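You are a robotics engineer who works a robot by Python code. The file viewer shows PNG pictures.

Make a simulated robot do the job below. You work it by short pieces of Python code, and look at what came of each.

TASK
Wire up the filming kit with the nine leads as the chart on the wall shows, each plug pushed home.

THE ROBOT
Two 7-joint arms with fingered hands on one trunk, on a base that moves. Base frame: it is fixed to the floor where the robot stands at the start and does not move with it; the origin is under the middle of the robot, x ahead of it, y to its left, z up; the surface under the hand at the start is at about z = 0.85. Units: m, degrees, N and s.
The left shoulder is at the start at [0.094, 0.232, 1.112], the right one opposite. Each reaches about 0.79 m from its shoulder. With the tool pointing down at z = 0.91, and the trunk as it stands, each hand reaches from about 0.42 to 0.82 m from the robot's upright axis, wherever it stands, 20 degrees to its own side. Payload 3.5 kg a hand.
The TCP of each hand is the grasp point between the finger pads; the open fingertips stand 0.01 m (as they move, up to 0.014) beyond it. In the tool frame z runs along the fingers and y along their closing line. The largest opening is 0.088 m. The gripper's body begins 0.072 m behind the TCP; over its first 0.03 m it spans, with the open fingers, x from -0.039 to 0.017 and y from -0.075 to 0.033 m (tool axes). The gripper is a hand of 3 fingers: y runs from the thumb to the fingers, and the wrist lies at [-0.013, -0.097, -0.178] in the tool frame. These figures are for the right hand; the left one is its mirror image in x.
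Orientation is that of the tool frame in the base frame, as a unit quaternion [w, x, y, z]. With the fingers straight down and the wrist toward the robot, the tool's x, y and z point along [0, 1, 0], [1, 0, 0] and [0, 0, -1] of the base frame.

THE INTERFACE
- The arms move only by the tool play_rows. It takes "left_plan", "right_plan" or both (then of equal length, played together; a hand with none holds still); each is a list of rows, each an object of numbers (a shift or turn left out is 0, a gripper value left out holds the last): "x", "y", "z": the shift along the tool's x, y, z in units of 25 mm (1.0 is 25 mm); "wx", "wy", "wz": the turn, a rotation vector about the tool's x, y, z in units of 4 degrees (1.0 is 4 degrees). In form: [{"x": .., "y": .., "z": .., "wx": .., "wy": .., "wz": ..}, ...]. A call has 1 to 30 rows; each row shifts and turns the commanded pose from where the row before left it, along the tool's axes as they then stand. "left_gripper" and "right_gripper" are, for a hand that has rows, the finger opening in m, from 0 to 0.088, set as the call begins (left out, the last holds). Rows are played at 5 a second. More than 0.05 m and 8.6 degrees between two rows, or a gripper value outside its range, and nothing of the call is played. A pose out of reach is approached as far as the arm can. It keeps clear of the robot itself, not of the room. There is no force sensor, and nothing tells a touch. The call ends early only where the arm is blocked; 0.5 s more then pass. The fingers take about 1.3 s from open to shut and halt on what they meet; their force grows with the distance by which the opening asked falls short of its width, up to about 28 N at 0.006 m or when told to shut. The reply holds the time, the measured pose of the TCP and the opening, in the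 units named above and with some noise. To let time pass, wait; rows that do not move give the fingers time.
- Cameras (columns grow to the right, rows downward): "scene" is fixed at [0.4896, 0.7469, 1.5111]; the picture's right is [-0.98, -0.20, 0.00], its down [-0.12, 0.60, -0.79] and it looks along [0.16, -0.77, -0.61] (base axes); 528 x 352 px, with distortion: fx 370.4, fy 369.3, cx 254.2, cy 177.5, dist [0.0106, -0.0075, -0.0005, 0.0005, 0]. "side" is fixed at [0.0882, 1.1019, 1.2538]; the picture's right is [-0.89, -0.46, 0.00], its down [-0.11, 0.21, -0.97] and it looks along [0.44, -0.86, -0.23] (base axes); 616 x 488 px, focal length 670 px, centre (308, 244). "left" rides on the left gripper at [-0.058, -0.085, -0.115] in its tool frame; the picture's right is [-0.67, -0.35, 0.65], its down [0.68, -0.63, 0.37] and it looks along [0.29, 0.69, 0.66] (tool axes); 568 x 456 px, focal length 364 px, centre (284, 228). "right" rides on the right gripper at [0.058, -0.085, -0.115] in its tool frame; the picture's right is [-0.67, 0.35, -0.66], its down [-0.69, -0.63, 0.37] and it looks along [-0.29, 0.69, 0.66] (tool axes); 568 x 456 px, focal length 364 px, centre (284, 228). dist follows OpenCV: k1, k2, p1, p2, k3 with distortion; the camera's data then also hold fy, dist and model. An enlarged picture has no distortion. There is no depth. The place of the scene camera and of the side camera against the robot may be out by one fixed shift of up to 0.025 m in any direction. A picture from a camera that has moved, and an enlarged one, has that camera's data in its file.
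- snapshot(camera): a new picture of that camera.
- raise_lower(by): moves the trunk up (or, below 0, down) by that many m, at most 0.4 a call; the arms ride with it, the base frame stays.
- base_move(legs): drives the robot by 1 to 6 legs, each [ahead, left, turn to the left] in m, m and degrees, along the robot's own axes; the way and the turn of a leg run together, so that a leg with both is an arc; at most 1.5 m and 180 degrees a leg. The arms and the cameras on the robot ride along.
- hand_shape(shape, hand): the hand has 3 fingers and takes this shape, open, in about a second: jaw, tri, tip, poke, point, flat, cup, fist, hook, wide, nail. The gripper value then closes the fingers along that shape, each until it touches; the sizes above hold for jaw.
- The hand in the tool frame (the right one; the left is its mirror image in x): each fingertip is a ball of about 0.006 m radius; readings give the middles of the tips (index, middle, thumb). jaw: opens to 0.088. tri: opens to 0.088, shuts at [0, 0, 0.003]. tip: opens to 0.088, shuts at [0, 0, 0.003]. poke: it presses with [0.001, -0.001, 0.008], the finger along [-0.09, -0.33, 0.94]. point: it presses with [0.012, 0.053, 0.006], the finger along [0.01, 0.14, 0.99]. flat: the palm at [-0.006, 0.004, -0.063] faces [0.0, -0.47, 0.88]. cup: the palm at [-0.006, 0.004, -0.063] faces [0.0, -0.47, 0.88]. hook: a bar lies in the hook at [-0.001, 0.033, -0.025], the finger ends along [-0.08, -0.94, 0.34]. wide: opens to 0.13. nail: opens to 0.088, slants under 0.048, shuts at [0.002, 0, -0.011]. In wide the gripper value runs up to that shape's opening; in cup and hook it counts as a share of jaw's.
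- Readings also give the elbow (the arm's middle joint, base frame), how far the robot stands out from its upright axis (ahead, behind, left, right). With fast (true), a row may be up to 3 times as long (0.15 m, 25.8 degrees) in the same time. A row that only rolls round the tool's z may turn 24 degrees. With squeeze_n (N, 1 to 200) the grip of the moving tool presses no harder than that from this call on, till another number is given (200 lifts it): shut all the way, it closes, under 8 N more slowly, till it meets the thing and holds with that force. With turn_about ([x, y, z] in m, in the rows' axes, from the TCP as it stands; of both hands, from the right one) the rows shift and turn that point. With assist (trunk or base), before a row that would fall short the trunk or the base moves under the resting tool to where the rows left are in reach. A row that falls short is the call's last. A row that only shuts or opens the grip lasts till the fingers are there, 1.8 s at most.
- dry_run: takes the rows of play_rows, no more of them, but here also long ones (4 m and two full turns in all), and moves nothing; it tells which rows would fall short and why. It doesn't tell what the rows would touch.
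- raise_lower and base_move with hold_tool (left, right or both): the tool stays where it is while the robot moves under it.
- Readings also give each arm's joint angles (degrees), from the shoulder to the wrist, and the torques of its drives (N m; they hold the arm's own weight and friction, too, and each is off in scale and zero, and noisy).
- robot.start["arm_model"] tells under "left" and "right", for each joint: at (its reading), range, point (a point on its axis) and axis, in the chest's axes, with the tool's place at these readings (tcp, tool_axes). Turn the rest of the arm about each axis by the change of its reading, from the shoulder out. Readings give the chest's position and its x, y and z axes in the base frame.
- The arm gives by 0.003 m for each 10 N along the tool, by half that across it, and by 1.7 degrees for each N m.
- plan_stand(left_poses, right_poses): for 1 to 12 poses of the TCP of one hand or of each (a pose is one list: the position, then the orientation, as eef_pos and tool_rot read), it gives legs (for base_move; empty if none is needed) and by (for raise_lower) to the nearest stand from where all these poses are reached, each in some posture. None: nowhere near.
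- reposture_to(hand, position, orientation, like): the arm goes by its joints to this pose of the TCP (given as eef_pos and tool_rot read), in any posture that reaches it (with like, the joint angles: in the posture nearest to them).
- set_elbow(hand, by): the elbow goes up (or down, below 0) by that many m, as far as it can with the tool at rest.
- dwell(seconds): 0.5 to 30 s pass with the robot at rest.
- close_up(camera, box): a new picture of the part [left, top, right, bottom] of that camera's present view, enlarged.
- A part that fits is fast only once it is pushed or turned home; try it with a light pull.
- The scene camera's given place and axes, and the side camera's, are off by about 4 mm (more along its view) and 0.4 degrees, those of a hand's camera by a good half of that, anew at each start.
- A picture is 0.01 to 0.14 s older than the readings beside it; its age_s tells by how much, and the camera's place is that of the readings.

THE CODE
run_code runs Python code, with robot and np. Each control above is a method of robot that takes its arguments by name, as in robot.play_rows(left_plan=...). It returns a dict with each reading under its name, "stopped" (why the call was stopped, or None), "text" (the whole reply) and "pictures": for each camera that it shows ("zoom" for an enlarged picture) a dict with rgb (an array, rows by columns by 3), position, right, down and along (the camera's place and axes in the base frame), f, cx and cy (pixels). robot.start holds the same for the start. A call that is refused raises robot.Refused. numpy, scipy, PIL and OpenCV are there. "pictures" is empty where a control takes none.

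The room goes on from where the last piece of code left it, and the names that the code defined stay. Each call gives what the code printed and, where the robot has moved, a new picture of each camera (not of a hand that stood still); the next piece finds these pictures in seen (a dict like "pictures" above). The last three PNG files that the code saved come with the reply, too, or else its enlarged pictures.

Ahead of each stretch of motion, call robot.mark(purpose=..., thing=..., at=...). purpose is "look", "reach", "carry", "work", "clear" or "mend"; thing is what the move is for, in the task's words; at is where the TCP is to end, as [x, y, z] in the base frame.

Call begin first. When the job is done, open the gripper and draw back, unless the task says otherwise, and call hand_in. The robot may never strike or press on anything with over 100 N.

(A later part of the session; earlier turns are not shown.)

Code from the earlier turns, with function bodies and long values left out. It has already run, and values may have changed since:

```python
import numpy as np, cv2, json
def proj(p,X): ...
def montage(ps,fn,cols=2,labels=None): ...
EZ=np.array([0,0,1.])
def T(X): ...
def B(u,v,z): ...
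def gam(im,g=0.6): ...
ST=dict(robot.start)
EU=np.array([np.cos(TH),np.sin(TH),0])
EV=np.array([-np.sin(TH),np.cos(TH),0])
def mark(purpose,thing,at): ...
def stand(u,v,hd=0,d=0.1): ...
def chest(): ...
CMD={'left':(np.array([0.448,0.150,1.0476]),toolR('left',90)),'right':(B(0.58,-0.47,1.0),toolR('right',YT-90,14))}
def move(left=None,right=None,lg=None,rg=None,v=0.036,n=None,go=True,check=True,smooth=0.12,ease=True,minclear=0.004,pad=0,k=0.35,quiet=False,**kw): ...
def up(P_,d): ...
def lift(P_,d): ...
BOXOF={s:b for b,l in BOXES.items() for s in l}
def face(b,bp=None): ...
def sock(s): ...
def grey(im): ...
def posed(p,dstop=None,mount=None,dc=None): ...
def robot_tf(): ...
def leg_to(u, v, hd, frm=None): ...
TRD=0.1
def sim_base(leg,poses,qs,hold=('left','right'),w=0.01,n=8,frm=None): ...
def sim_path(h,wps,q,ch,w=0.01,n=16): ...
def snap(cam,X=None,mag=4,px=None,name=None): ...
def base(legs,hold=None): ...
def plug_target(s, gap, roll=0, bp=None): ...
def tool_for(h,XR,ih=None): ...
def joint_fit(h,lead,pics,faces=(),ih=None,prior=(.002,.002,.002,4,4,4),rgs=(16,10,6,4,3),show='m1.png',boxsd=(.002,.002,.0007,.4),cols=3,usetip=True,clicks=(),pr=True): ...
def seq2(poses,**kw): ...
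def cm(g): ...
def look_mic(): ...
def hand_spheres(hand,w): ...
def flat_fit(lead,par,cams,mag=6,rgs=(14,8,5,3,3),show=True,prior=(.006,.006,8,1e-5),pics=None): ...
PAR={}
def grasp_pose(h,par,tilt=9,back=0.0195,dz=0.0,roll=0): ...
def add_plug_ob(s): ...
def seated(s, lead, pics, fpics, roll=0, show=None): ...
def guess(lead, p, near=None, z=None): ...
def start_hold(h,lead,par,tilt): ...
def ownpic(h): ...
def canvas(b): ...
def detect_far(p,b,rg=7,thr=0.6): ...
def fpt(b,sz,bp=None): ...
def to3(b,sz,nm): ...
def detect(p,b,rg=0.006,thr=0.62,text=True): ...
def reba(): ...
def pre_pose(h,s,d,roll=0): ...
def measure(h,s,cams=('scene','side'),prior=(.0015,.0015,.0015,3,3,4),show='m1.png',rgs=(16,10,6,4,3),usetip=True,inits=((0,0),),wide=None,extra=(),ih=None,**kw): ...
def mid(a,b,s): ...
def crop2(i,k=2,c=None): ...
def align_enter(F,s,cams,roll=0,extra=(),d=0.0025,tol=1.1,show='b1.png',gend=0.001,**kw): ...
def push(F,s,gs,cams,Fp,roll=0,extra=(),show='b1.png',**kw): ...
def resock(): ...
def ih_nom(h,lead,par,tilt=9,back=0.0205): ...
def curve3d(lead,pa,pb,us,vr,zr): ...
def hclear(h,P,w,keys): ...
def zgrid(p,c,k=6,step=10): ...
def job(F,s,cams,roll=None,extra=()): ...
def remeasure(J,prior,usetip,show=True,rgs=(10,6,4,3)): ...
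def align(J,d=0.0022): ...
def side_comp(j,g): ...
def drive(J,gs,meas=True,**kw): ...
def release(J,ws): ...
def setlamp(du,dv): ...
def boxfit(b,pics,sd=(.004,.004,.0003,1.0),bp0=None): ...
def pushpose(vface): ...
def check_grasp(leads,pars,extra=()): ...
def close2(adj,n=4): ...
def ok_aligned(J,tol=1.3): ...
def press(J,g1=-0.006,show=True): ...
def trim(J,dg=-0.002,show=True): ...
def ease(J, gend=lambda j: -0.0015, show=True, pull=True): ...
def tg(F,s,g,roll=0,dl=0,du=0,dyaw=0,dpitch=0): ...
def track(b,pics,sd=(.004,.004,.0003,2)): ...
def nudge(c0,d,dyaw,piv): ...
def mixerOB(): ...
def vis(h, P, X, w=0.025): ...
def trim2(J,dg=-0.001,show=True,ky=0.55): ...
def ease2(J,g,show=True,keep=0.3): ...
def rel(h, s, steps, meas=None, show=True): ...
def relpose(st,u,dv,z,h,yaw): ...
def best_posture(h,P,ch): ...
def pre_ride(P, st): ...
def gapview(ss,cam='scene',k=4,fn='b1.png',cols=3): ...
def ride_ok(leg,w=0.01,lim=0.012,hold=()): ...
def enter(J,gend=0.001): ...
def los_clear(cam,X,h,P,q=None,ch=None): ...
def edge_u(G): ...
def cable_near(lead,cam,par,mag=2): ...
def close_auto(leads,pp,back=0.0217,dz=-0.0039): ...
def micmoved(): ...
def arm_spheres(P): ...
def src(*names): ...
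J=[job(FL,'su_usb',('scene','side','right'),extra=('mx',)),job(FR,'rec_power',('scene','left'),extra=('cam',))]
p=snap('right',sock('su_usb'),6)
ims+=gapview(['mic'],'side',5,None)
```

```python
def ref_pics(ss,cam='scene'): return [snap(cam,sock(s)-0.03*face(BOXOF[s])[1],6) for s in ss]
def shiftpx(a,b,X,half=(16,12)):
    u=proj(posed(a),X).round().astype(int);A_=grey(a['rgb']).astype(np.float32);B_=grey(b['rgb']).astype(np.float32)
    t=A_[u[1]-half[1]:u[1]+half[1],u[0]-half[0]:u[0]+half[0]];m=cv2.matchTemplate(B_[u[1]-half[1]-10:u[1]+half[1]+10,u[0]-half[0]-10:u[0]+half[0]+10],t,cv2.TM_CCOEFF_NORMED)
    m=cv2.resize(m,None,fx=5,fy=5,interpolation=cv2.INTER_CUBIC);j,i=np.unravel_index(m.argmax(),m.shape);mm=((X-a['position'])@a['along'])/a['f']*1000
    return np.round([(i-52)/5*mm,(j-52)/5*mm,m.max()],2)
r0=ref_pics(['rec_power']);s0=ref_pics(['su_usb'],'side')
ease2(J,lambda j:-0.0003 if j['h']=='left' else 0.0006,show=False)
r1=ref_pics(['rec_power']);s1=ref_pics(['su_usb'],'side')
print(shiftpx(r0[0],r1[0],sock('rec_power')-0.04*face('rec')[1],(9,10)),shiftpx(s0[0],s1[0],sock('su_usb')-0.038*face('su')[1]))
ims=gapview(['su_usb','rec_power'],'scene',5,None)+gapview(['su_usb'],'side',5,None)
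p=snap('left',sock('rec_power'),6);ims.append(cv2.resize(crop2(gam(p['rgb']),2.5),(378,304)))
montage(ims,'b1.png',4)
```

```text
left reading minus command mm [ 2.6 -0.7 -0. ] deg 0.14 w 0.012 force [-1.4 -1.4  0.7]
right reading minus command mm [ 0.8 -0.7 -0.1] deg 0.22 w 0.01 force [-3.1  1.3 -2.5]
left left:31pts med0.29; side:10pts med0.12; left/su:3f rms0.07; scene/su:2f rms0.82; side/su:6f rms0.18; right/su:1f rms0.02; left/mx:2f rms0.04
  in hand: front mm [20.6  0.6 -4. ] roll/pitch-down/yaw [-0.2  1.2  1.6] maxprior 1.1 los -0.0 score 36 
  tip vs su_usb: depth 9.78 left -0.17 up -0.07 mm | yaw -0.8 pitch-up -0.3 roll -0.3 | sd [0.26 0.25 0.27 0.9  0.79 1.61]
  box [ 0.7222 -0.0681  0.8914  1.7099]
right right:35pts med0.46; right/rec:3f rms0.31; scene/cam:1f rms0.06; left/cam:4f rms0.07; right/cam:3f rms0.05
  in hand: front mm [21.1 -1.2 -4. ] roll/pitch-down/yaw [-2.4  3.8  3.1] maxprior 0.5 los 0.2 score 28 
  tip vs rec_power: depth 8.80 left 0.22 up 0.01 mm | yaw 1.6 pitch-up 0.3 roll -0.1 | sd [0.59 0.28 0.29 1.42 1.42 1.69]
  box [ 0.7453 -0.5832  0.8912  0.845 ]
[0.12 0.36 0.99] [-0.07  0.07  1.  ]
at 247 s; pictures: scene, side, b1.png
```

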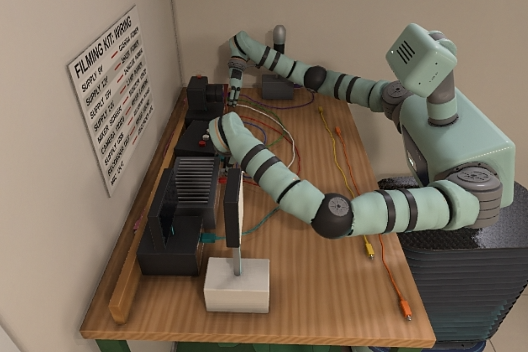

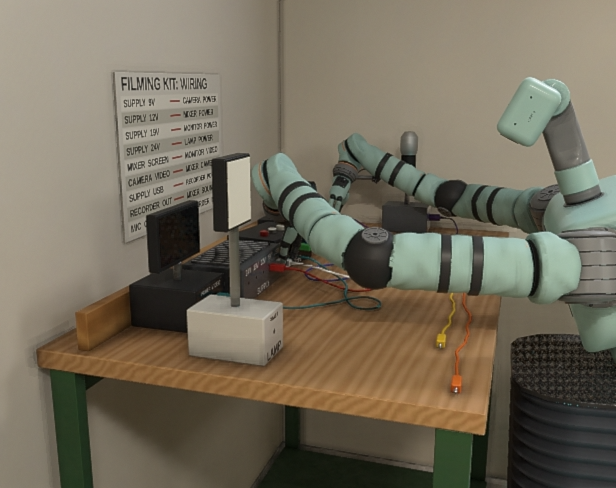

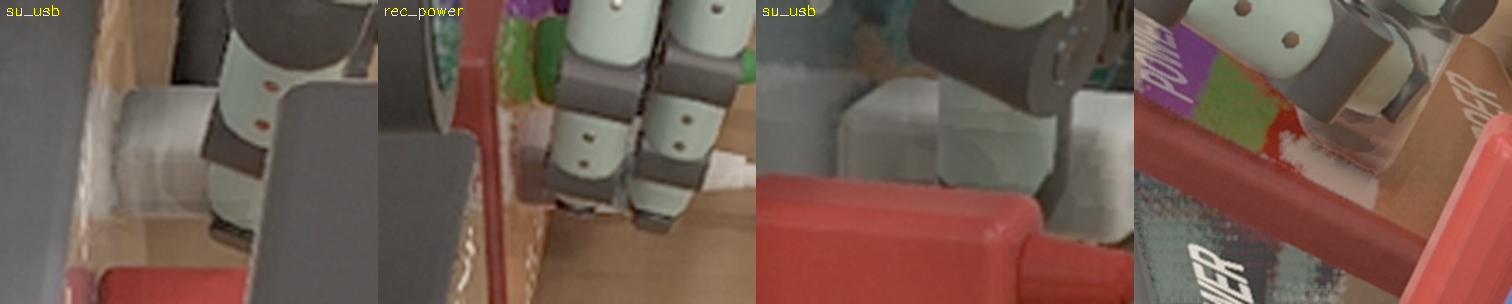

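```python
release(J,(0.024,0.024))
ims=[]
for nm,lead,par,cams in(('yelL','yellow',(0.3685,0.100,92),('scene','side')),('orL','orange',(0.3305,0.248,92),('scene','side'))):
    PAR[nm],im=flat_fit(lead,par,cams);ims+=[crop2(i) for i in im]
for nm,lead,near in(('yelR','yellow',B(0.39,-0.6,0.857)),('orR','orange',B(0.365,-0.47,0.857))):
    for c in('scene','side'):
        p=snap(c,near,6);ims.append(gam(p['rgb']))
        try: print(nm,c,guess(lead,p,near))
        except Exception as e: print(e)
montage([cv2.resize(i,(426,342),interpolation=cv2.INTER_AREA) for i in ims],'b1.png',4)
```

```text
left w 0.0229 [[-0.0049, 0.0176, 0.0031], [0.0098, 0.0184, 0.004], [0.0008, -0.019, 0.0026]] at [ 0.7029 -0.1456  0.8948] vs cmd mm [ 1.  -1.  -0.3]
right w 0.0213 [[0.005, 0.0176, 0.0034], [-0.0095, 0.0178, 0.0031], [-0.0009, -0.0192, 0.0027]] at [ 0.723  -0.5431  0.8928] vs cmd mm [ 0.7  0.  -0.7]
su moved [0.     0.0003 0.0004 0.4512]
yellow [ 0.3675  0.1056 93.5782] [48, 43]
orange [ 0.3291  0.2514 93.4592] [38, 73]
yelR scene [ 0.4054 -0.5734  0.8571]
yelR side [ 0.3902 -0.5997  0.8571]
orR scene [ 0.3655 -0.425   0.8571]
orR side [ 0.3653 -0.4702  0.8571]
at 248 s; pictures: scene, right, left, side, b1.png
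```

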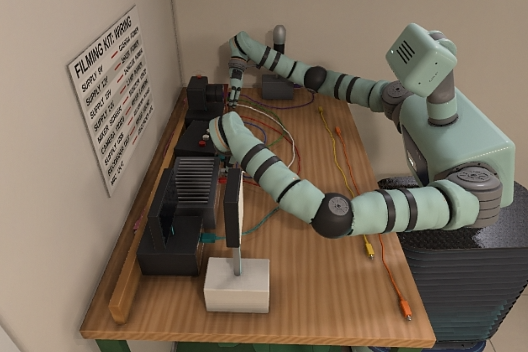

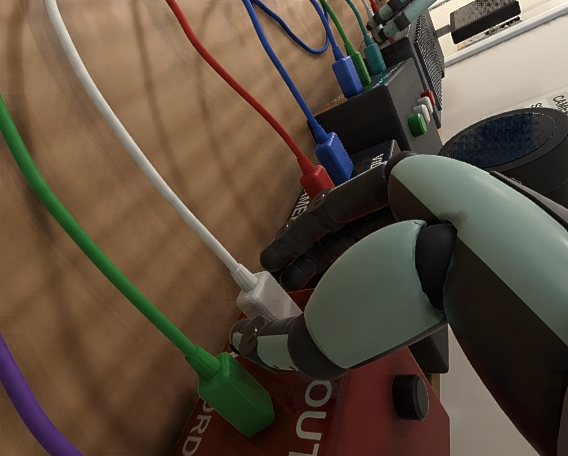

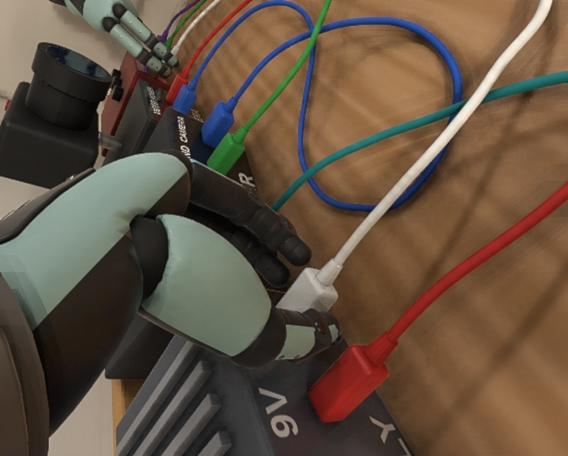

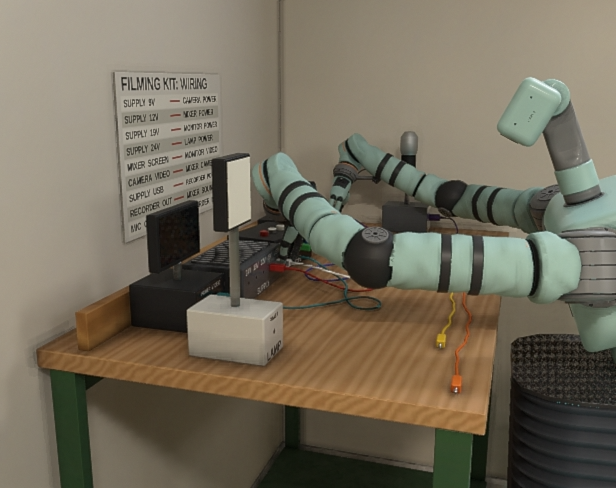

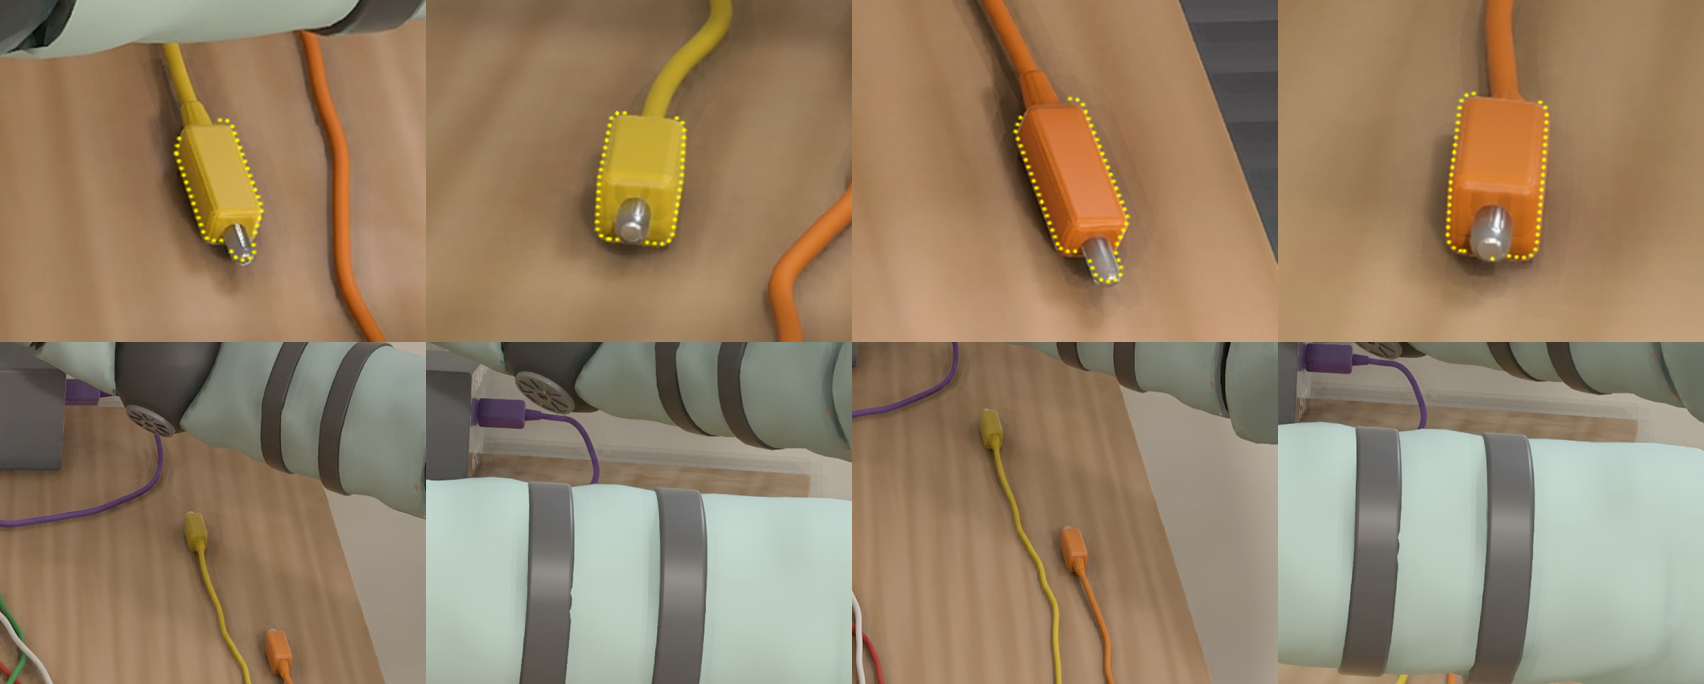

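```python
ims=[]
for nm,lead,par in(('yelR','yellow',(0.4054,-0.589,-90)),('orR','orange',(0.3655,-0.44,-88))):
    PAR[nm],im=flat_fit(lead,par,('scene',));ims+=[crop2(i,3) for i in im]
montage(ims,'b1.png',2)
GL=grasp_pose('left',PAR['yelL'],9,0.0212);GR=grasp_pose('right',PAR['yelR'],9,0.0212)
for st in[(-0.12,-0.22,0),(-0.15,-0.22,0),(-0.18,-0.22,0),(-0.15,-0.19,0),(-0.15,-0.25,0),(-0.2,-0.2,0)]:
    ch=stand(*st,TRD);print(st,best_posture('left',GL,ch),best_posture('right',GR,ch))
print(robot_tf())
```

```text
yellow [  0.4073  -0.5869 -89.1483] [20]
orange [  0.3664  -0.4416 -86.3652] [26]
(-0.12, -0.22, 0) ((0.1465, 86, 'table', 6, array([ 71., 100., -36., 138.,  98., -97.,  94.])), (86, 126)) ((0.0441, 144, 'table', 11, array([  48.,   53.,   13.,  126.,  109., -153.,   87.])), (129, 144))
(-0.15, -0.22, 0) ((0.1553, 69, 'table', 10, array([ 159.,   95., -137.,  132.,   87.,  -74.,   91.])), (69, 132)) ((0.053, 140, 'sidewall', 22, array([  51.,   55.,    8.,  120.,   99., -142.,   78.])), (71, 150))
(-0.18, -0.22, 0) ((0.157, 64, 'table', 9, array([ 158.,   90., -138.,  125.,   87.,  -68.,   88.])), (64, 135)) ((0.0648, 143, 'table', 25, array([  56.,   52.,    6.,  113.,   93., -139.,   72.])), (66, 155))
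(-0.15, -0.19, 0) ((0.1572, 62, 'table', 9, array([ 160.,   88., -138.,  133.,   87.,  -73.,   98.])), (62, 125)) ((0.0669, 141, 'table', 27, array([  48.,   57.,   12.,  117.,   98., -137.,   70.])), (76, 153))
(-0.15, -0.25, 0) ((0.1535, 75, 'table', 11, array([ 158.,  102., -136.,  130.,   87.,  -75.,   84.])), (75, 138)) ((0.0454, 142, 'table', 12, array([  55.,   50.,    5.,  122.,  103., -152.,   88.])), (132, 142))
(-0.2, -0.2, 0) ((0.1588, 57, 'table', 8, array([ 158.,   82., -139.,  121.,   88.,  -63.,   90.])), (57, 135)) ((0.08, 140, 'sidewall', 34, array([  56.,   55.,    4.,  107.,   89., -130.,   64.])), (64, 168))
(np.float64(0.03152451100014298), np.float64(-0.18310121574200938), 2.5)
at 248 s; pictures: b1.png
```

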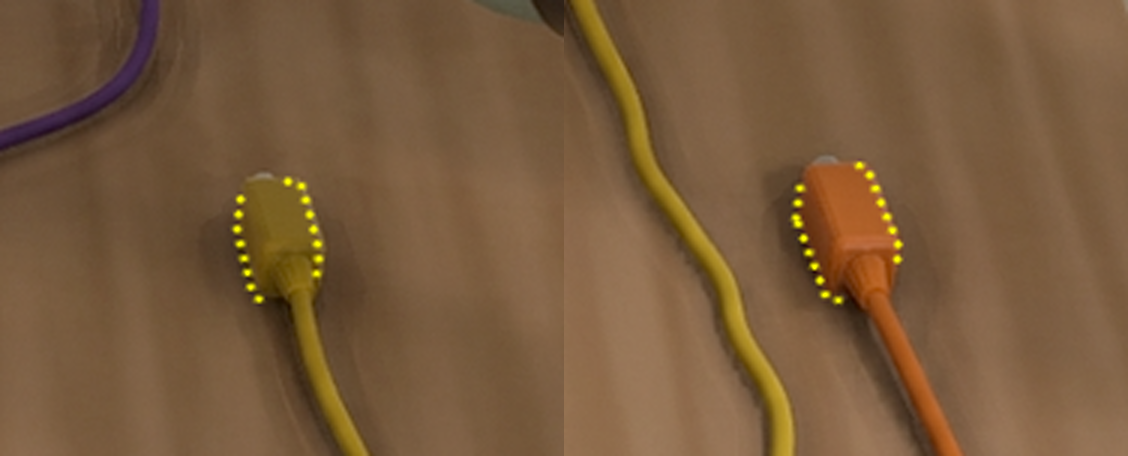

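```python
st=(-0.17,-0.19,0.5)
PAR['yelR']=PAR['yelR']+[-0.001,0,0]
GL=grasp_pose('left',PAR['yelL'],9,0.0212);GR=grasp_pose('right',PAR['yelR'],9,0.0212)
HL=pre_ride(up(GL,0.05),st);HR=pre_ride(up(GR,0.05),st)
print(T(HL[0]),T(HR[0]),T(GL[0]))
cL,cR=CMD['left'],CMD['right']
wL=[(cL[0]-0.014*EU+0.022*EZ,cL[1]),(B(0.645,-0.11,0.945),mid(cL,HL,0.2)[1]),(B(0.58,0.0,0.94),mid(cL,HL,0.7)[1]),HL]
wR=[(cR[0]-0.012*EU+0.024*EZ+0.002*EV,cR[1]),(B(0.675,-0.515,0.945),mid(cR,HR,0.18)[1]),(B(0.625,-0.53,0.935),mid(cR,HR,0.65)[1]),HR]
move(left=wL,right=wR,lg=0.026,rg=0.026,go=False)
qs={h:sim_path(h,[CMD[h]]+w,ST[h+'_joint angles'],chest(),0.026) for h,w in(('left',wL),('right',wR))}
leg=leg_to(*st);print(leg)
o=sim_base(leg,{'left':HL,'right':HR},qs,hold=(),w=0.026)
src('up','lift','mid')
```

```text
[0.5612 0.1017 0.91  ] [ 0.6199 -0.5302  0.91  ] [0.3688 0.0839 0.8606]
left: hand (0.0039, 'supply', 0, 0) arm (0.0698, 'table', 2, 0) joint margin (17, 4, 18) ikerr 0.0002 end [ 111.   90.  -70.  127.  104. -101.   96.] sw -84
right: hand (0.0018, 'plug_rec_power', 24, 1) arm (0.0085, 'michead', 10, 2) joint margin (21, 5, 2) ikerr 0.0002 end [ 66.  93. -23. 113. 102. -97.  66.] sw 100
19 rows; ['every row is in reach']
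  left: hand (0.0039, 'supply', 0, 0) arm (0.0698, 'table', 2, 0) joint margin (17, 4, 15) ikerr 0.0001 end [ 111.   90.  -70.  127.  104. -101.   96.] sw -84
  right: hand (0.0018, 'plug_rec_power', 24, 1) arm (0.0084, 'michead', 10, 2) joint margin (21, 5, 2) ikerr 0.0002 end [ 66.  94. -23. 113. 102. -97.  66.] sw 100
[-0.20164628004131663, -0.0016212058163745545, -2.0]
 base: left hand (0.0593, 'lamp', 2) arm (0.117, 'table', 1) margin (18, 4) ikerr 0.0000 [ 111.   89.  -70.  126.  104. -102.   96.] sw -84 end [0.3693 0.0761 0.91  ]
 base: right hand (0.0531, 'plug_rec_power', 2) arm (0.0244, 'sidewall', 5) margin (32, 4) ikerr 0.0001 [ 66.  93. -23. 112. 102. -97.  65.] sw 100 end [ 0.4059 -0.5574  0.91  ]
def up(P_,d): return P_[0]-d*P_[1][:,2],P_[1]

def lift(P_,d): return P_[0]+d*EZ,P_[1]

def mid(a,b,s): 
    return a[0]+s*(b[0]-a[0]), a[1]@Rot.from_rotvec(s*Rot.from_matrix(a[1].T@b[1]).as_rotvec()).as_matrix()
at 248 s; pictures: scene, side
```

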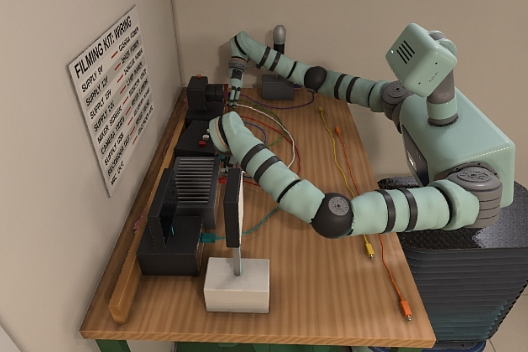

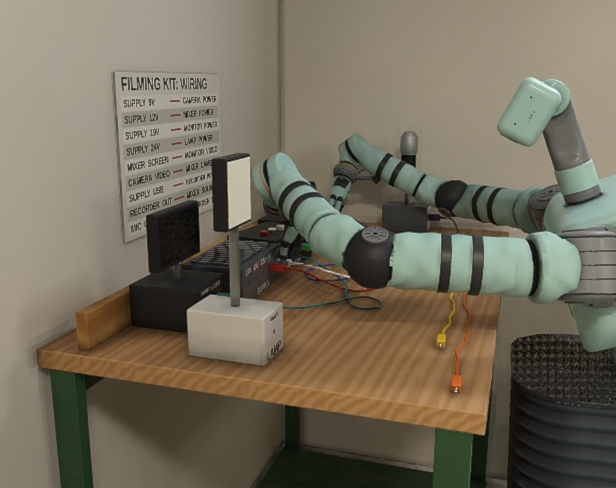

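```python
st=(-0.17,-0.178,0.5)
HL=pre_ride(up(GL,0.055),st);HR=pre_ride(up(GR,0.055),st)
wL=[(cL[0]-0.014*EU+0.022*EZ,cL[1]),(B(0.645,-0.11,0.945),mid(cL,HL,0.2)[1]),(B(0.58,0.0,0.94),mid(cL,HL,0.7)[1]),HL]
wR=[(cR[0]-0.007*EU+0.022*EZ+0.002*EV,cR[1]),(B(0.69,-0.515,0.942),mid(cR,HR,0.18)[1]),(B(0.635,-0.525,0.938),mid(cR,HR,0.65)[1]),HR]
mark('reach','yellow lead plugs',GL[0])
r=move(left=wL,right=wR,lg=0.026,rg=0.026,minclear=0.0)
if r:
    leg=leg_to(*st)
    if ride_ok(leg,0.026): base([leg])
    print(micmoved())
```

```text
left: hand (0.0039, 'supply', 0, 0) arm (0.0698, 'table', 2, 0) joint margin (18, 4, 17) ikerr 0.0002 end [ 113.   88.  -71.  126.  106. -103.   98.] sw -83
right: hand (0.0016, 'plug_rec_power', 24, 1) arm (0.0106, 'michead', 10, 2) joint margin (22, 5, 2) ikerr 0.0002 end [ 65.  95. -22. 112. 103. -95.  63.] sw 99
19 rows; ['every row is in reach']
left at [0.5626 0.0865 0.9134] err mm [ 0.9 -2.4 -1.6] deg 0.18 w 0.0236 q [112.3, 87.5, -69.3, 126.5, 106.3, -104.7, 99.2] elbow [0.312  0.3036 1.0693]
right at [ 0.6208 -0.5405  0.9154] err mm [0.5 0.9 0.4] deg 0.22 w 0.024 q [64.6, 95.5, -21.8, 112.0, 103.8, -95.5, 63.8] elbow [ 0.2925 -0.6913  1.0194]
 base: left hand (0.0728, 'lamp', 2) arm (0.1157, 'table', 1) margin (18, 4) ikerr 0.0001 [ 112.   87.  -69.  126.  106. -105.   99.] sw -84 end [0.3701 0.0736 0.9144]
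 base: right hand (0.0545, 'plug_rec_power', 14) arm (0.0345, 'sidewall', 5) margin (33, 4) ikerr 0.0001 [ 64.  95. -22. 111. 103. -95.  63.] sw 100 end [ 0.4054 -0.5574  0.9151]

stand [-0.167  -0.1745  0.2   ] stands out [0.621, 0.252, 0.542, 0.585]
(np.int64(0), np.int64(0), 1.0)
at 255 s; pictures: scene, right, left, side, 1340_zoom.png
```

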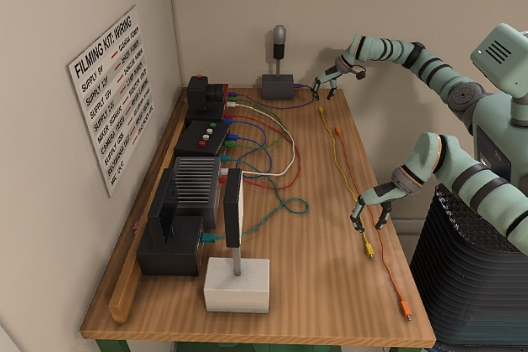

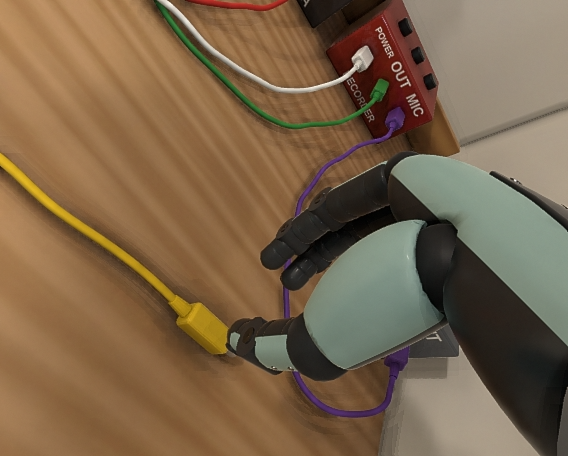

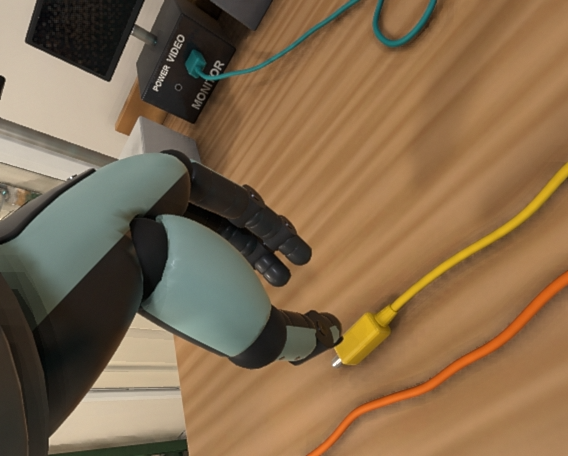

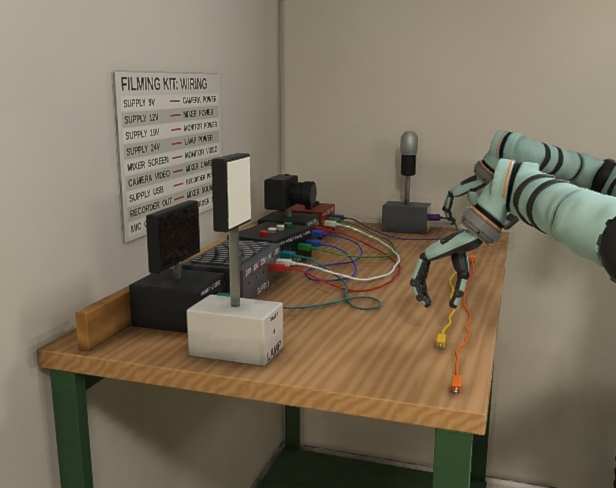

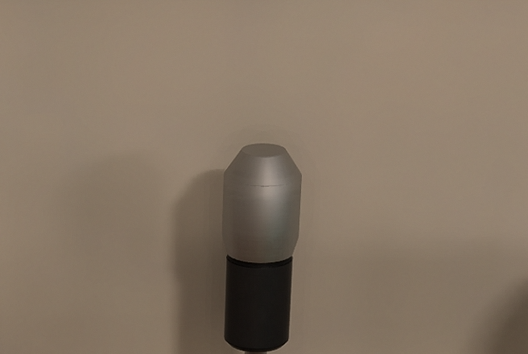

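```python
ims=gapview(['su_9','su_usb','mx_screen','mx_sound','mx_cam','cam_video','cam_power','rec_power','rec_out','rec_mic','mon_video','mic'],'scene',5,'b1.png',4)
ims=[]
for h,nm in(('left','yelL'),('right','yelR')):
    PAR[nm],im=flat_fit('yellow',PAR[nm],[h,'scene'],prior=(.003,.004,4,1e-5));ims+=[im[0],crop2(im[1],2)]
montage([cv2.resize(i,(426,342),interpolation=cv2.INTER_AREA) for i in ims],'b2.png',4)
```

```text
yellow [ 0.3668  0.1069 93.1965] [94, 21]
yellow [  0.4068  -0.5887 -86.3512] [95, 13]
at 255 s; pictures: b1.png, b2.png
```

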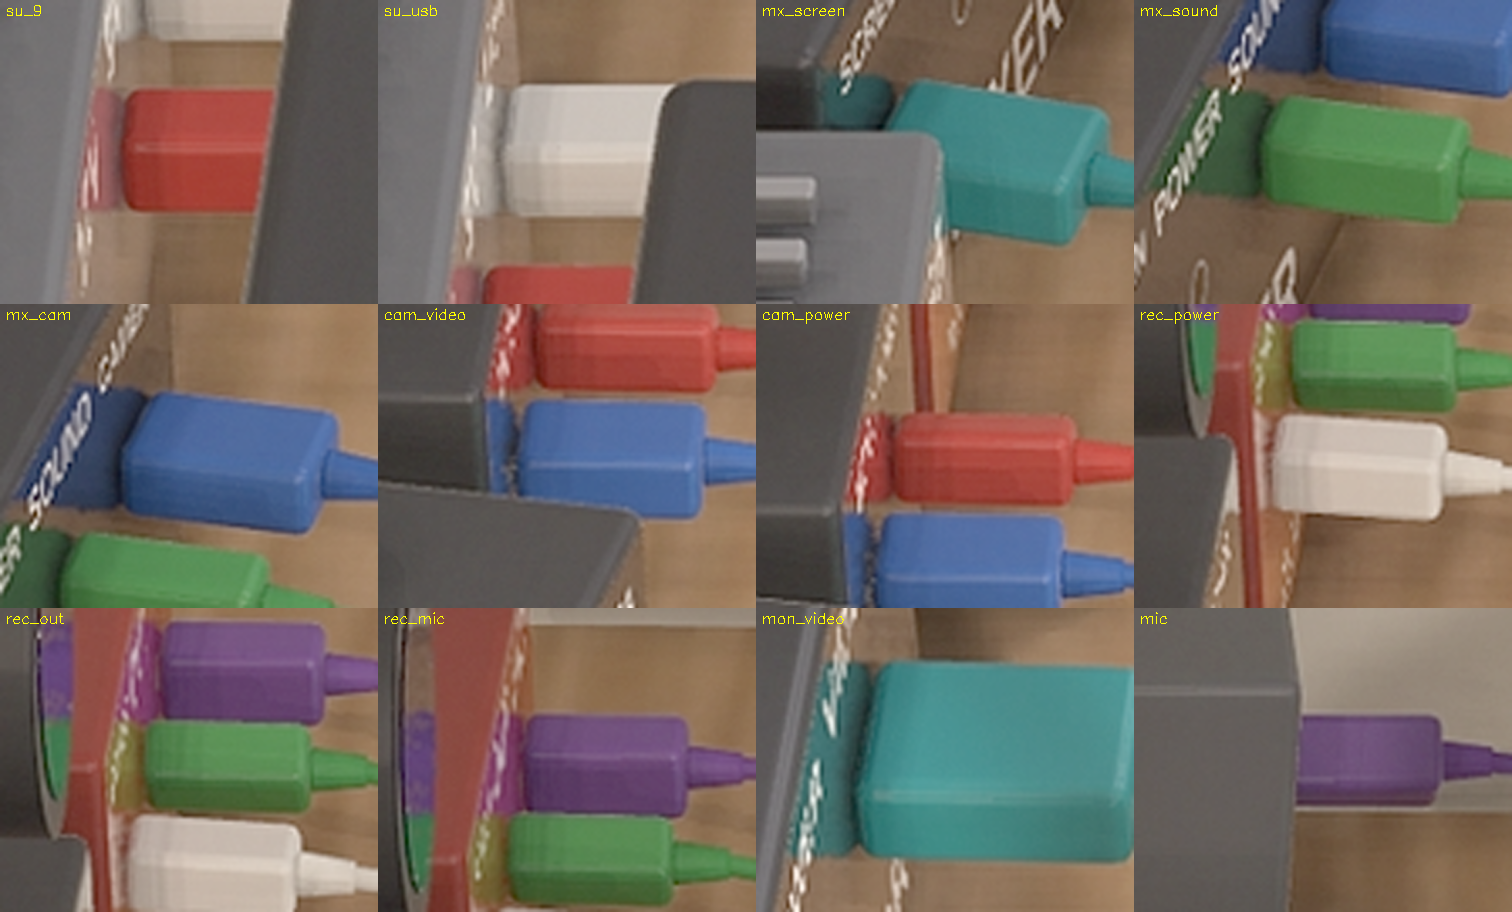

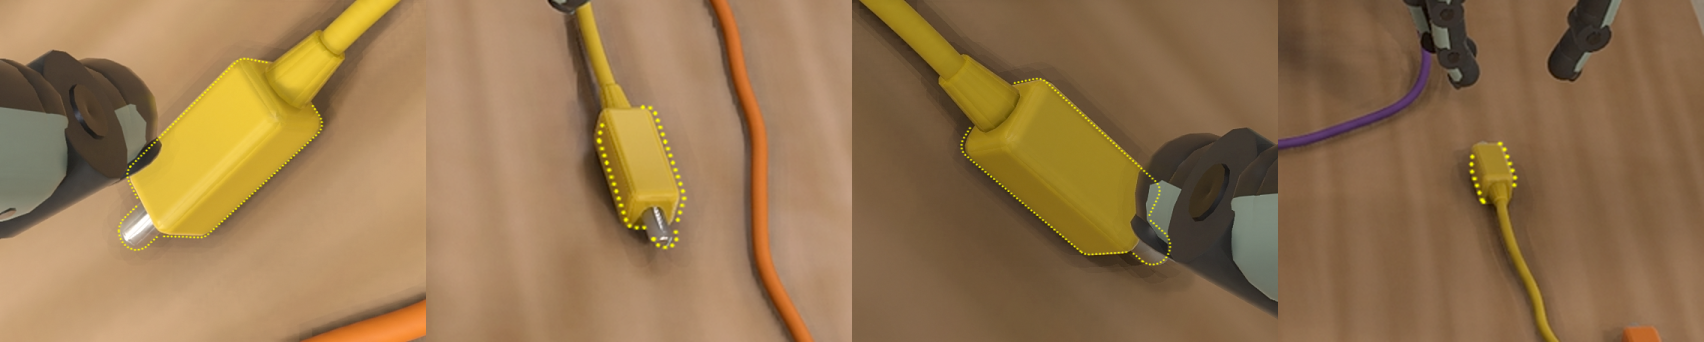

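```python
GL=grasp_pose('left',PAR['yelL'],9,0.0212);GR=grasp_pose('right',PAR['yelR'],9,0.0212)
mark('reach','yellow lead plugs',GL[0])
r=move(left=[up(GL,0.022),GL],right=[up(GR,0.022),GR],pad=1,n=5)
if r:
    leads={'left':'yellow','right':'yellow'}
    pp=check_grasp(leads,{'left':PAR['yelL'],'right':PAR['yelR']})
```

```text
left: hand (0.1991, 'lamp', 6, 5) arm (0.1479, 'table', 12, 5) joint margin (14, 4, 4) ikerr 0.0001 end [104.  90. -71. 130.  95. -97.  99.] sw -82
right: hand (0.1082, 'mic', 6, 5) arm (0.0254, 'sidewall', 5, 5) joint margin (31, 4, 3) ikerr 0.0001 end [ 52.  96. -20. 113.  95. -81.  57.] sw 94
5 rows; ['every row is in reach']
left at [0.3678 0.0844 0.8621] err mm [-0.2 -0.9  1.5] deg 0.2 w 0.0236 q [104.1, 89.8, -70.6, 130.9, 95.8, -97.6, 99.3] elbow [0.1225 0.3088 1.0521]
right at [ 0.4065 -0.567   0.8617] err mm [ 1.1 -0.   1.1] deg 0.12 w 0.0268 q [52.0, 97.5, -19.7, 113.6, 95.7, -80.7, 56.8] elbow [ 0.0587 -0.704   1.0155]
yellow [ 0.3674  0.1073 93.733 ] [51]
left front vs TCP (ahead,left,up) mm [22.6 -1.1 -4.3]
yellow [  0.4071  -0.5895 -87.248 ] [39]
right front vs TCP (ahead,left,up) mm [22.5 -0.1 -4. ]
at 258 s; pictures: scene, right, left, side, b2.png
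```

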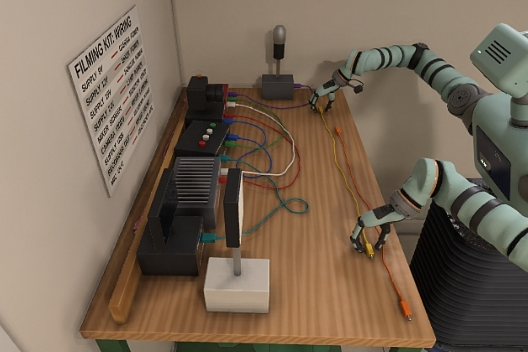

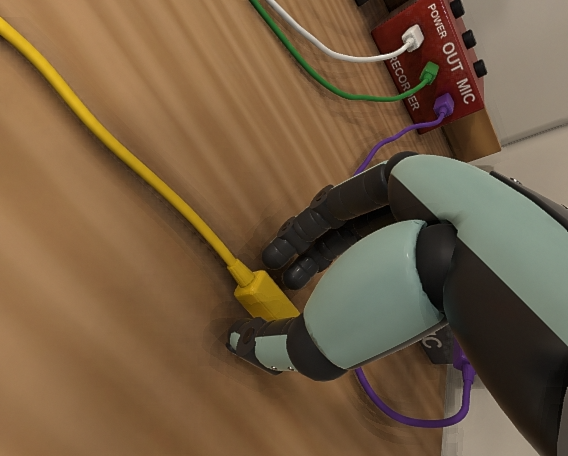

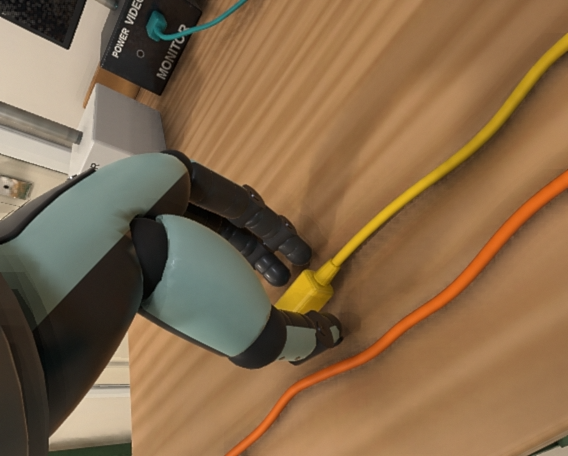

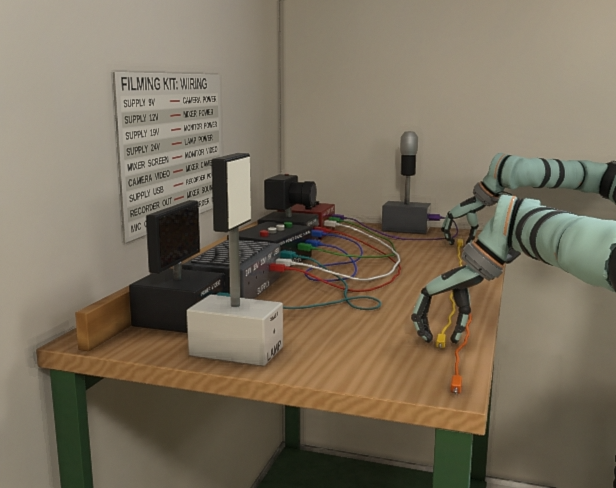

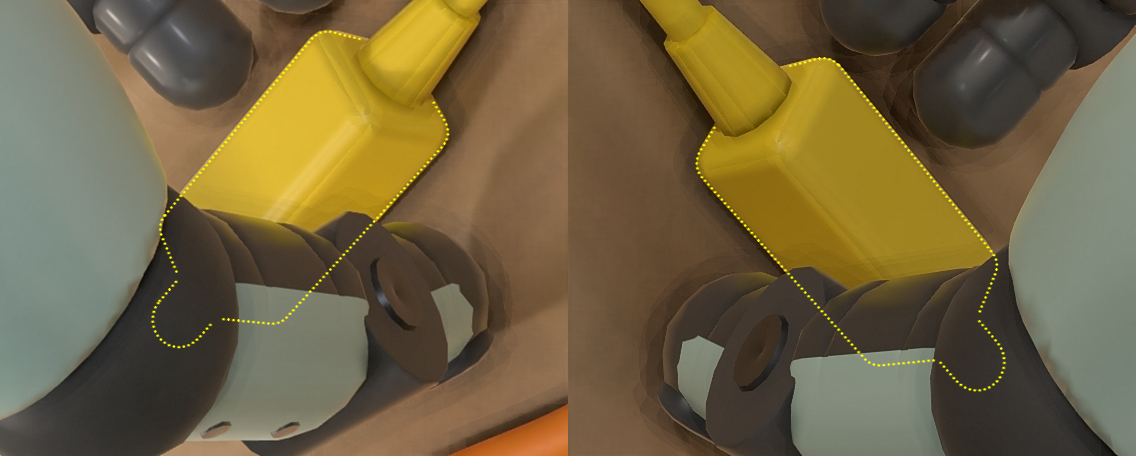

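```python
G_=close_auto(leads,pp)
for h in G_: print(G_[h]['msg'])
```

```text
left 0.0064 [[-0.0064, 0.0081, 0.0041], [0.0088, 0.0095, 0.0033], [0.0009, -0.0117, 0.0023]] [0.3668 0.0854 0.8613]
right 0.0076 [[0.0049, 0.0111, 0.0041], [-0.0091, 0.0101, 0.0035], [0.0005, -0.0131, 0.0026]] [ 0.407  -0.5679  0.8619]
left left:41pts med0.60; scene:36pts med0.68; side:35pts med0.70
  in hand: front mm [21.9 -0.3 -3.7] roll/pitch-down/yaw [ 3.2 -1.1 -3.2] maxprior 0.3 los -0.5 score 80
right right:46pts med0.23; scene:11pts med0.32
  in hand: front mm [19.4  0.  -4.5] roll/pitch-down/yaw [-2.8  4.1  2.7] maxprior 0.3 los 0.2 score 47
left left:41pts med0.60; scene:36pts med0.68; side:35pts med0.70
  in hand: front mm [21.9 -0.3 -3.7] roll/pitch-down/yaw [ 3.2 -1.1 -3.2] maxprior 0.3 los -0.5 score 80
right right:46pts med0.23; scene:11pts med0.32
  in hand: front mm [19.4  0.  -4.5] roll/pitch-down/yaw [-2.8  4.1  2.7] maxprior 0.3 los 0.2 score 47
at 259 s; pictures: scene, right, left, side, b2.png
```

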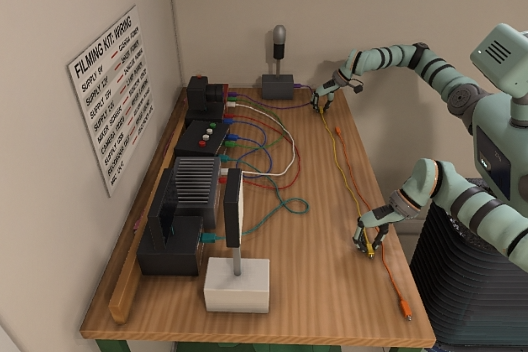

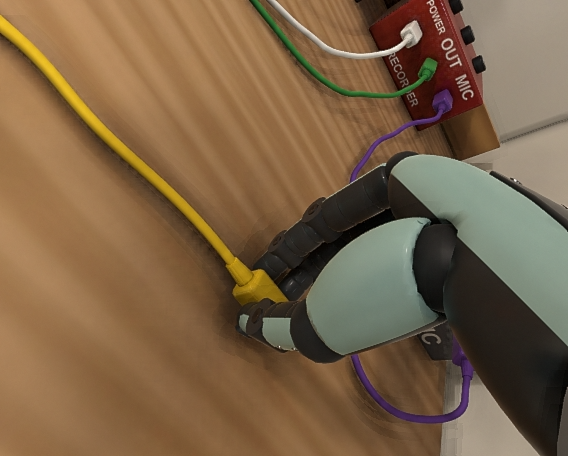

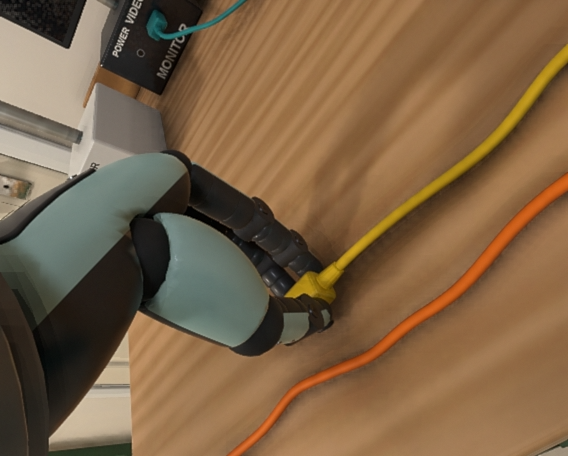

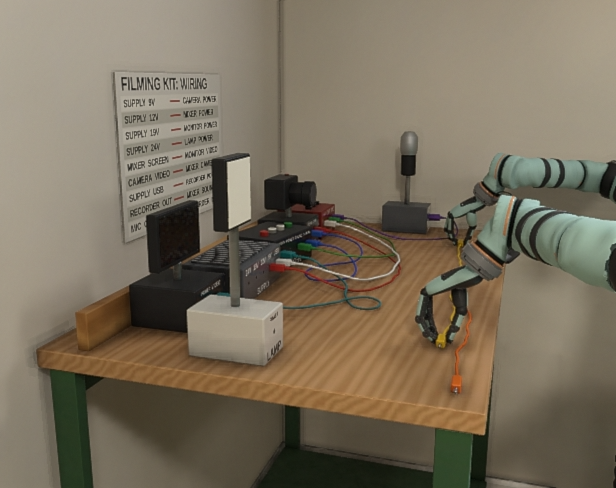

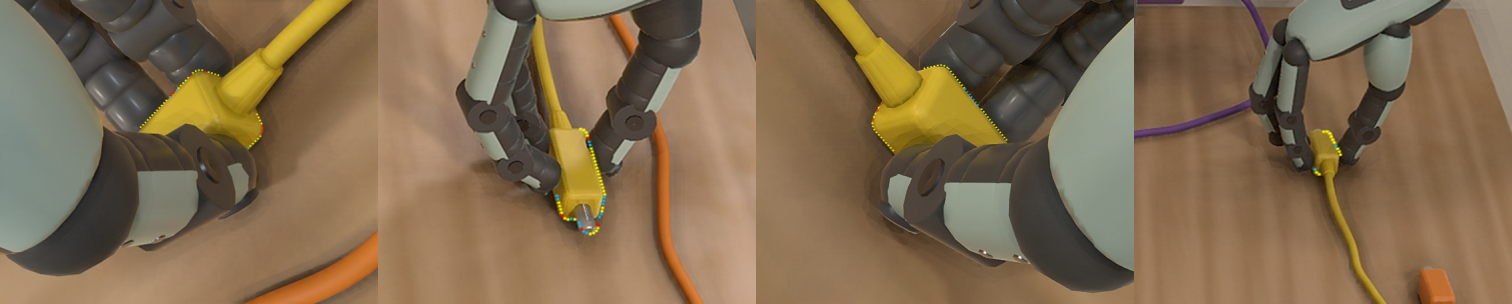

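```python
st=(0.028,-0.16,0.0)
for roll in(0,5,8,12):
    P_=tool_for('right',plug_target('mx_power',-0.003,roll));print('R roll',roll,hclear('right',P_,0.008,['plug_mx_screen','plug_mx_sound','supply','mixerA','mixerB','buttons']),hclear('right',P_,0.022,['plug_mx_screen','plug_mx_sound']))
for roll in(-8,-4,0,4):
    P_=tool_for('left',plug_target('su_12',-0.003,roll));print('L roll',roll,hclear('left',P_,0.008,['plug_su_9','supply','screen','panel']),hclear('left',P_,0.022,['plug_su_9']))
PL=pre_pose('left','su_12',0.007,0);PR=pre_pose('right','mx_power',0.007,8)
cL,cR=CMD['left'],CMD['right']
AL=(B(0.405,0.035,0.935),mid(cL,PL,0.28)[1]);AR=(B(0.42,-0.485,0.935),mid(cR,PR,0.3)[1])
wL=[lift(cL,0.025),AL];wR=[lift(cR,0.025),AR]
qs={h:sim_path(h,[CMD[h]]+w,ST[h+'_joint angles'],chest(),0.008) for h,w in(('left',wL),('right',wR))}
leg=leg_to(*st);print(leg)
o=sim_base(leg,{'left':AL,'right':AR},qs,hold=(),w=0.008);ch=stand(*st,TRD)
def back(P_,s,d,z=0): return (P_[0]-d*face(BOXOF[s])[1]+z*EZ,P_[1])
wL2=[(B(0.63,-0.04,0.935),mid(o['left'][1],PL,0.7)[1]),back(PL,'su_12',0.018,0.014),PL]
wR2=[(B(0.635,-0.33,0.945),mid(o['right'][1],PR,0.6)[1]),back(PR,'mx_power',0.035,0.04),back(PR,'mx_power',0.013,0.012),PR]
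for h,w in(('left',wL2),('right',wR2)): sim_path(h,[o[h][1]]+w,o[h][0],ch,0.008)
print(T(PL[0]),T(PR[0]))
```

```text
R roll 0 {'plug_mx_screen': -0.0007, 'plug_mx_sound': 0.0117, 'supply': 0.0414, 'mixerA': 0.0001, 'mixerB': -0.0047, 'buttons': 0.0257} {'plug_mx_screen': -0.0037, 'plug_mx_sound': 0.0074}
R roll 5 {'plug_mx_screen': 0.0015, 'plug_mx_sound': 0.0093, 'supply': 0.0446, 'mixerA': 0.0003, 'mixerB': -0.005, 'buttons': 0.0262} {'plug_mx_screen': -0.0028, 'plug_mx_sound': 0.0059}
R roll 8 {'plug_mx_screen': 0.0027, 'plug_mx_sound': 0.0079, 'supply': 0.0464, 'mixerA': 0.0005, 'mixerB': -0.0052, 'buttons': 0.0264} {'plug_mx_screen': -0.0018, 'plug_mx_sound': 0.0046}
R roll 12 {'plug_mx_screen': 0.0044, 'plug_mx_sound': 0.0061, 'supply': 0.049, 'mixerA': 0.0007, 'mixerB': -0.0055, 'buttons': 0.0266} {'plug_mx_screen': -0.0003, 'plug_mx_sound': 0.0026}
L roll -8 {'plug_su_9': 0.0085, 'supply': 0.0006, 'screen': 0.0647, 'panel': 0.0701} {'plug_su_9': 0.0044}
L roll -4 {'plug_su_9': 0.0068, 'supply': 0.0005, 'screen': 0.0649, 'panel': 0.0815} {'plug_su_9': 0.0032}
L roll 0 {'plug_su_9': 0.0051, 'supply': 0.0005, 'screen': 0.0662, 'panel': 0.0935} {'plug_su_9': 0.0015}
L roll 4 {'plug_su_9': 0.0035, 'supply': 0.0003, 'screen': 0.0689, 'panel': 0.106} {'plug_su_9': -0.0007}
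  left: hand (0.2007, 'lamp', 6, 6) arm (0.1477, 'table', 12, 0) joint margin (14, 4, 0) ikerr 0.0002 end [108.  84. -62. 117. 106. -89.  65.] sw -88
  right: hand (0.1091, 'mic', 6, 0) arm (0.0253, 'sidewall', 5, 0) joint margin (31, 4, 0) ikerr 0.0002 end [ 70.  86. -20. 111. 108. -91.  43.] sw 108
[0.19482377824792946, 0.014198895050696048, -0.1999999999999993]
 base: left hand (0.0905, 'supply', 6) arm (0.1056, 'table', 1) margin (27, 4) ikerr 0.0000 [109.  83. -63. 117. 106. -89.  66.] sw -88 end [0.6005 0.0475 0.935 ]
 base: right hand (0.0779, 'plug_cam_power', 2) arm (0.0477, 'sidewall', 5) margin (34, 4) ikerr 0.0001 [ 69.  86. -19. 110. 108. -91.  42.] sw 108 end [ 0.6137 -0.4725  0.935 ]
  left: hand (0.0051, 'plug_su_9', 14, 16) arm (0.054, 'panel', 10, 16) joint margin (27, 4, 0) ikerr 0.0002 end [100.  52. -51.  76. 130. -86. -19.] sw -105
  right: hand (0.0018, 'plug_mx_screen', 13, 16) arm (-0.0063, 'table', 5, 16) joint margin (34, 4, 0) ikerr 0.0001 end [ 85.  43. -26.  83. 108. -89.  -8.] sw 128
[ 0.6839 -0.0699  0.8951] [ 0.6972 -0.241   0.8942]
at 259 s; pictures: none, as the robot has not moved
```

```python
import io,contextlib
for st in[(0.028,-0.2,0),(0.028,-0.12,0),(0.028,-0.08,0),(0.0,-0.16,0),(-0.02,-0.14,0)]:
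    leg=leg_to(*st);ch=stand(*st,TRD);print(st)
    with contextlib.redirect_stdout(io.StringIO()): o=sim_base(leg,{'left':AL,'right':AR},qs,hold=(),w=0.008)
    for h,w in(('left',wL2),('right',wR2)): sim_path(h,[o[h][1]]+w,o[h][0],ch,0.008)
    print('   ',best_posture('right',PR,ch))
```

```text
(0.028, -0.2, 0)
  left: hand (0.0051, 'plug_su_9', 14, 16) arm (0.0612, 'panel', 10, 16) joint margin (27, 4, 0) ikerr 0.0002 end [ 98.  57. -51.  76. 134. -87. -22.] sw -104
  right: hand (0.0018, 'plug_mx_screen', 13, 16) arm (-0.0044, 'table', 5, 16) joint margin (33, 4, 2) ikerr 0.0001 end [ 87.  39. -29.  82. 104. -88.  -6.] sw 127
    ((0.098, 30, 'lens2', 7, array([ 148.,   46., -140.,   82., -151.,  -33.,  -84.])), (30, 115))
(0.028, -0.12, 0)
  left: hand (0.0051, 'plug_su_9', 14, 16) arm (0.048, 'panel', 10, 16) joint margin (27, 4, 0) ikerr 0.0002 end [101.  47. -52.  74. 127. -85. -15.] sw -105
  right: hand (0.0018, 'plug_mx_screen', 13, 16) arm (-0.0066, 'table', 5, 16) joint margin (34, 4, 0) ikerr 0.0002 end [ 82.  48. -24.  83. 113. -91. -12.] sw 128
    ((0.0949, 67, 'lens2', 8, array([ 126.,   67., -103.,   84.,  156.,  -44.,  -48.])), (67, 120))
(0.028, -0.08, 0)
  left: hand (0.0051, 'plug_su_9', 14, 16) arm (0.0434, 'panel', 10, 16) joint margin (27, 4, 0) ikerr 0.0002 end [103.  41. -52.  71. 123. -84. -13.] sw -105
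  right: hand (0.0018, 'plug_mx_screen', 13, 16) arm (-0.0055, 'table', 5, 16) joint margin (34, 4, 0) ikerr 0.0002 end [ 80.  51. -21.  82. 117. -93. -15.] sw 129
    ((0.096, 72, 'lens2', 9, array([121.,  72., -97.,  84., 155., -49., -50.])), (72, 120))
(0.0, -0.16, 0)
  left: hand (0.0051, 'plug_su_9', 14, 16) arm (0.0645, 'panel', 10, 16) joint margin (27, 4, 0) ikerr 0.0001 end [102.  48. -51.  65. 131. -89. -23.] sw -107
  right: hand (0.0018, 'plug_mx_screen', 13, 16) arm (0.0021, 'table', 5, 16) joint margin (34, 4, 0) ikerr 0.0002 end [ 88.  40. -26.  73. 108. -90. -14.] sw 130
    ((0.1073, -60, 'lens2', 7, array([ 144.,   -3.,  140.,   74.,  -37., -101.,  -87.])), (-125, 123))
(-0.02, -0.14, 0)
  left: hand (0.0051, 'plug_su_9', 14, 16) arm (0.0705, 'panel', 10, 16) joint margin (27, 4, 0) ikerr 0.0001 end [105.  41. -51.  55. 130. -91. -26.] sw -109
  right: hand (0.0018, 'plug_mx_screen', 13, 16) arm (0.0098, 'table', 5, 16) joint margin (34, 4, 0) ikerr 0.0002 end [ 90.  40. -25.  66. 110. -91. -20.] sw 132
    ((0.1071, -57, 'lens2', 6, array([ 141.,    3.,  141.,   66.,  -41., -100.,  -87.])), (-131, 126))
at 259 s; pictures: none, as the robot has not moved
```

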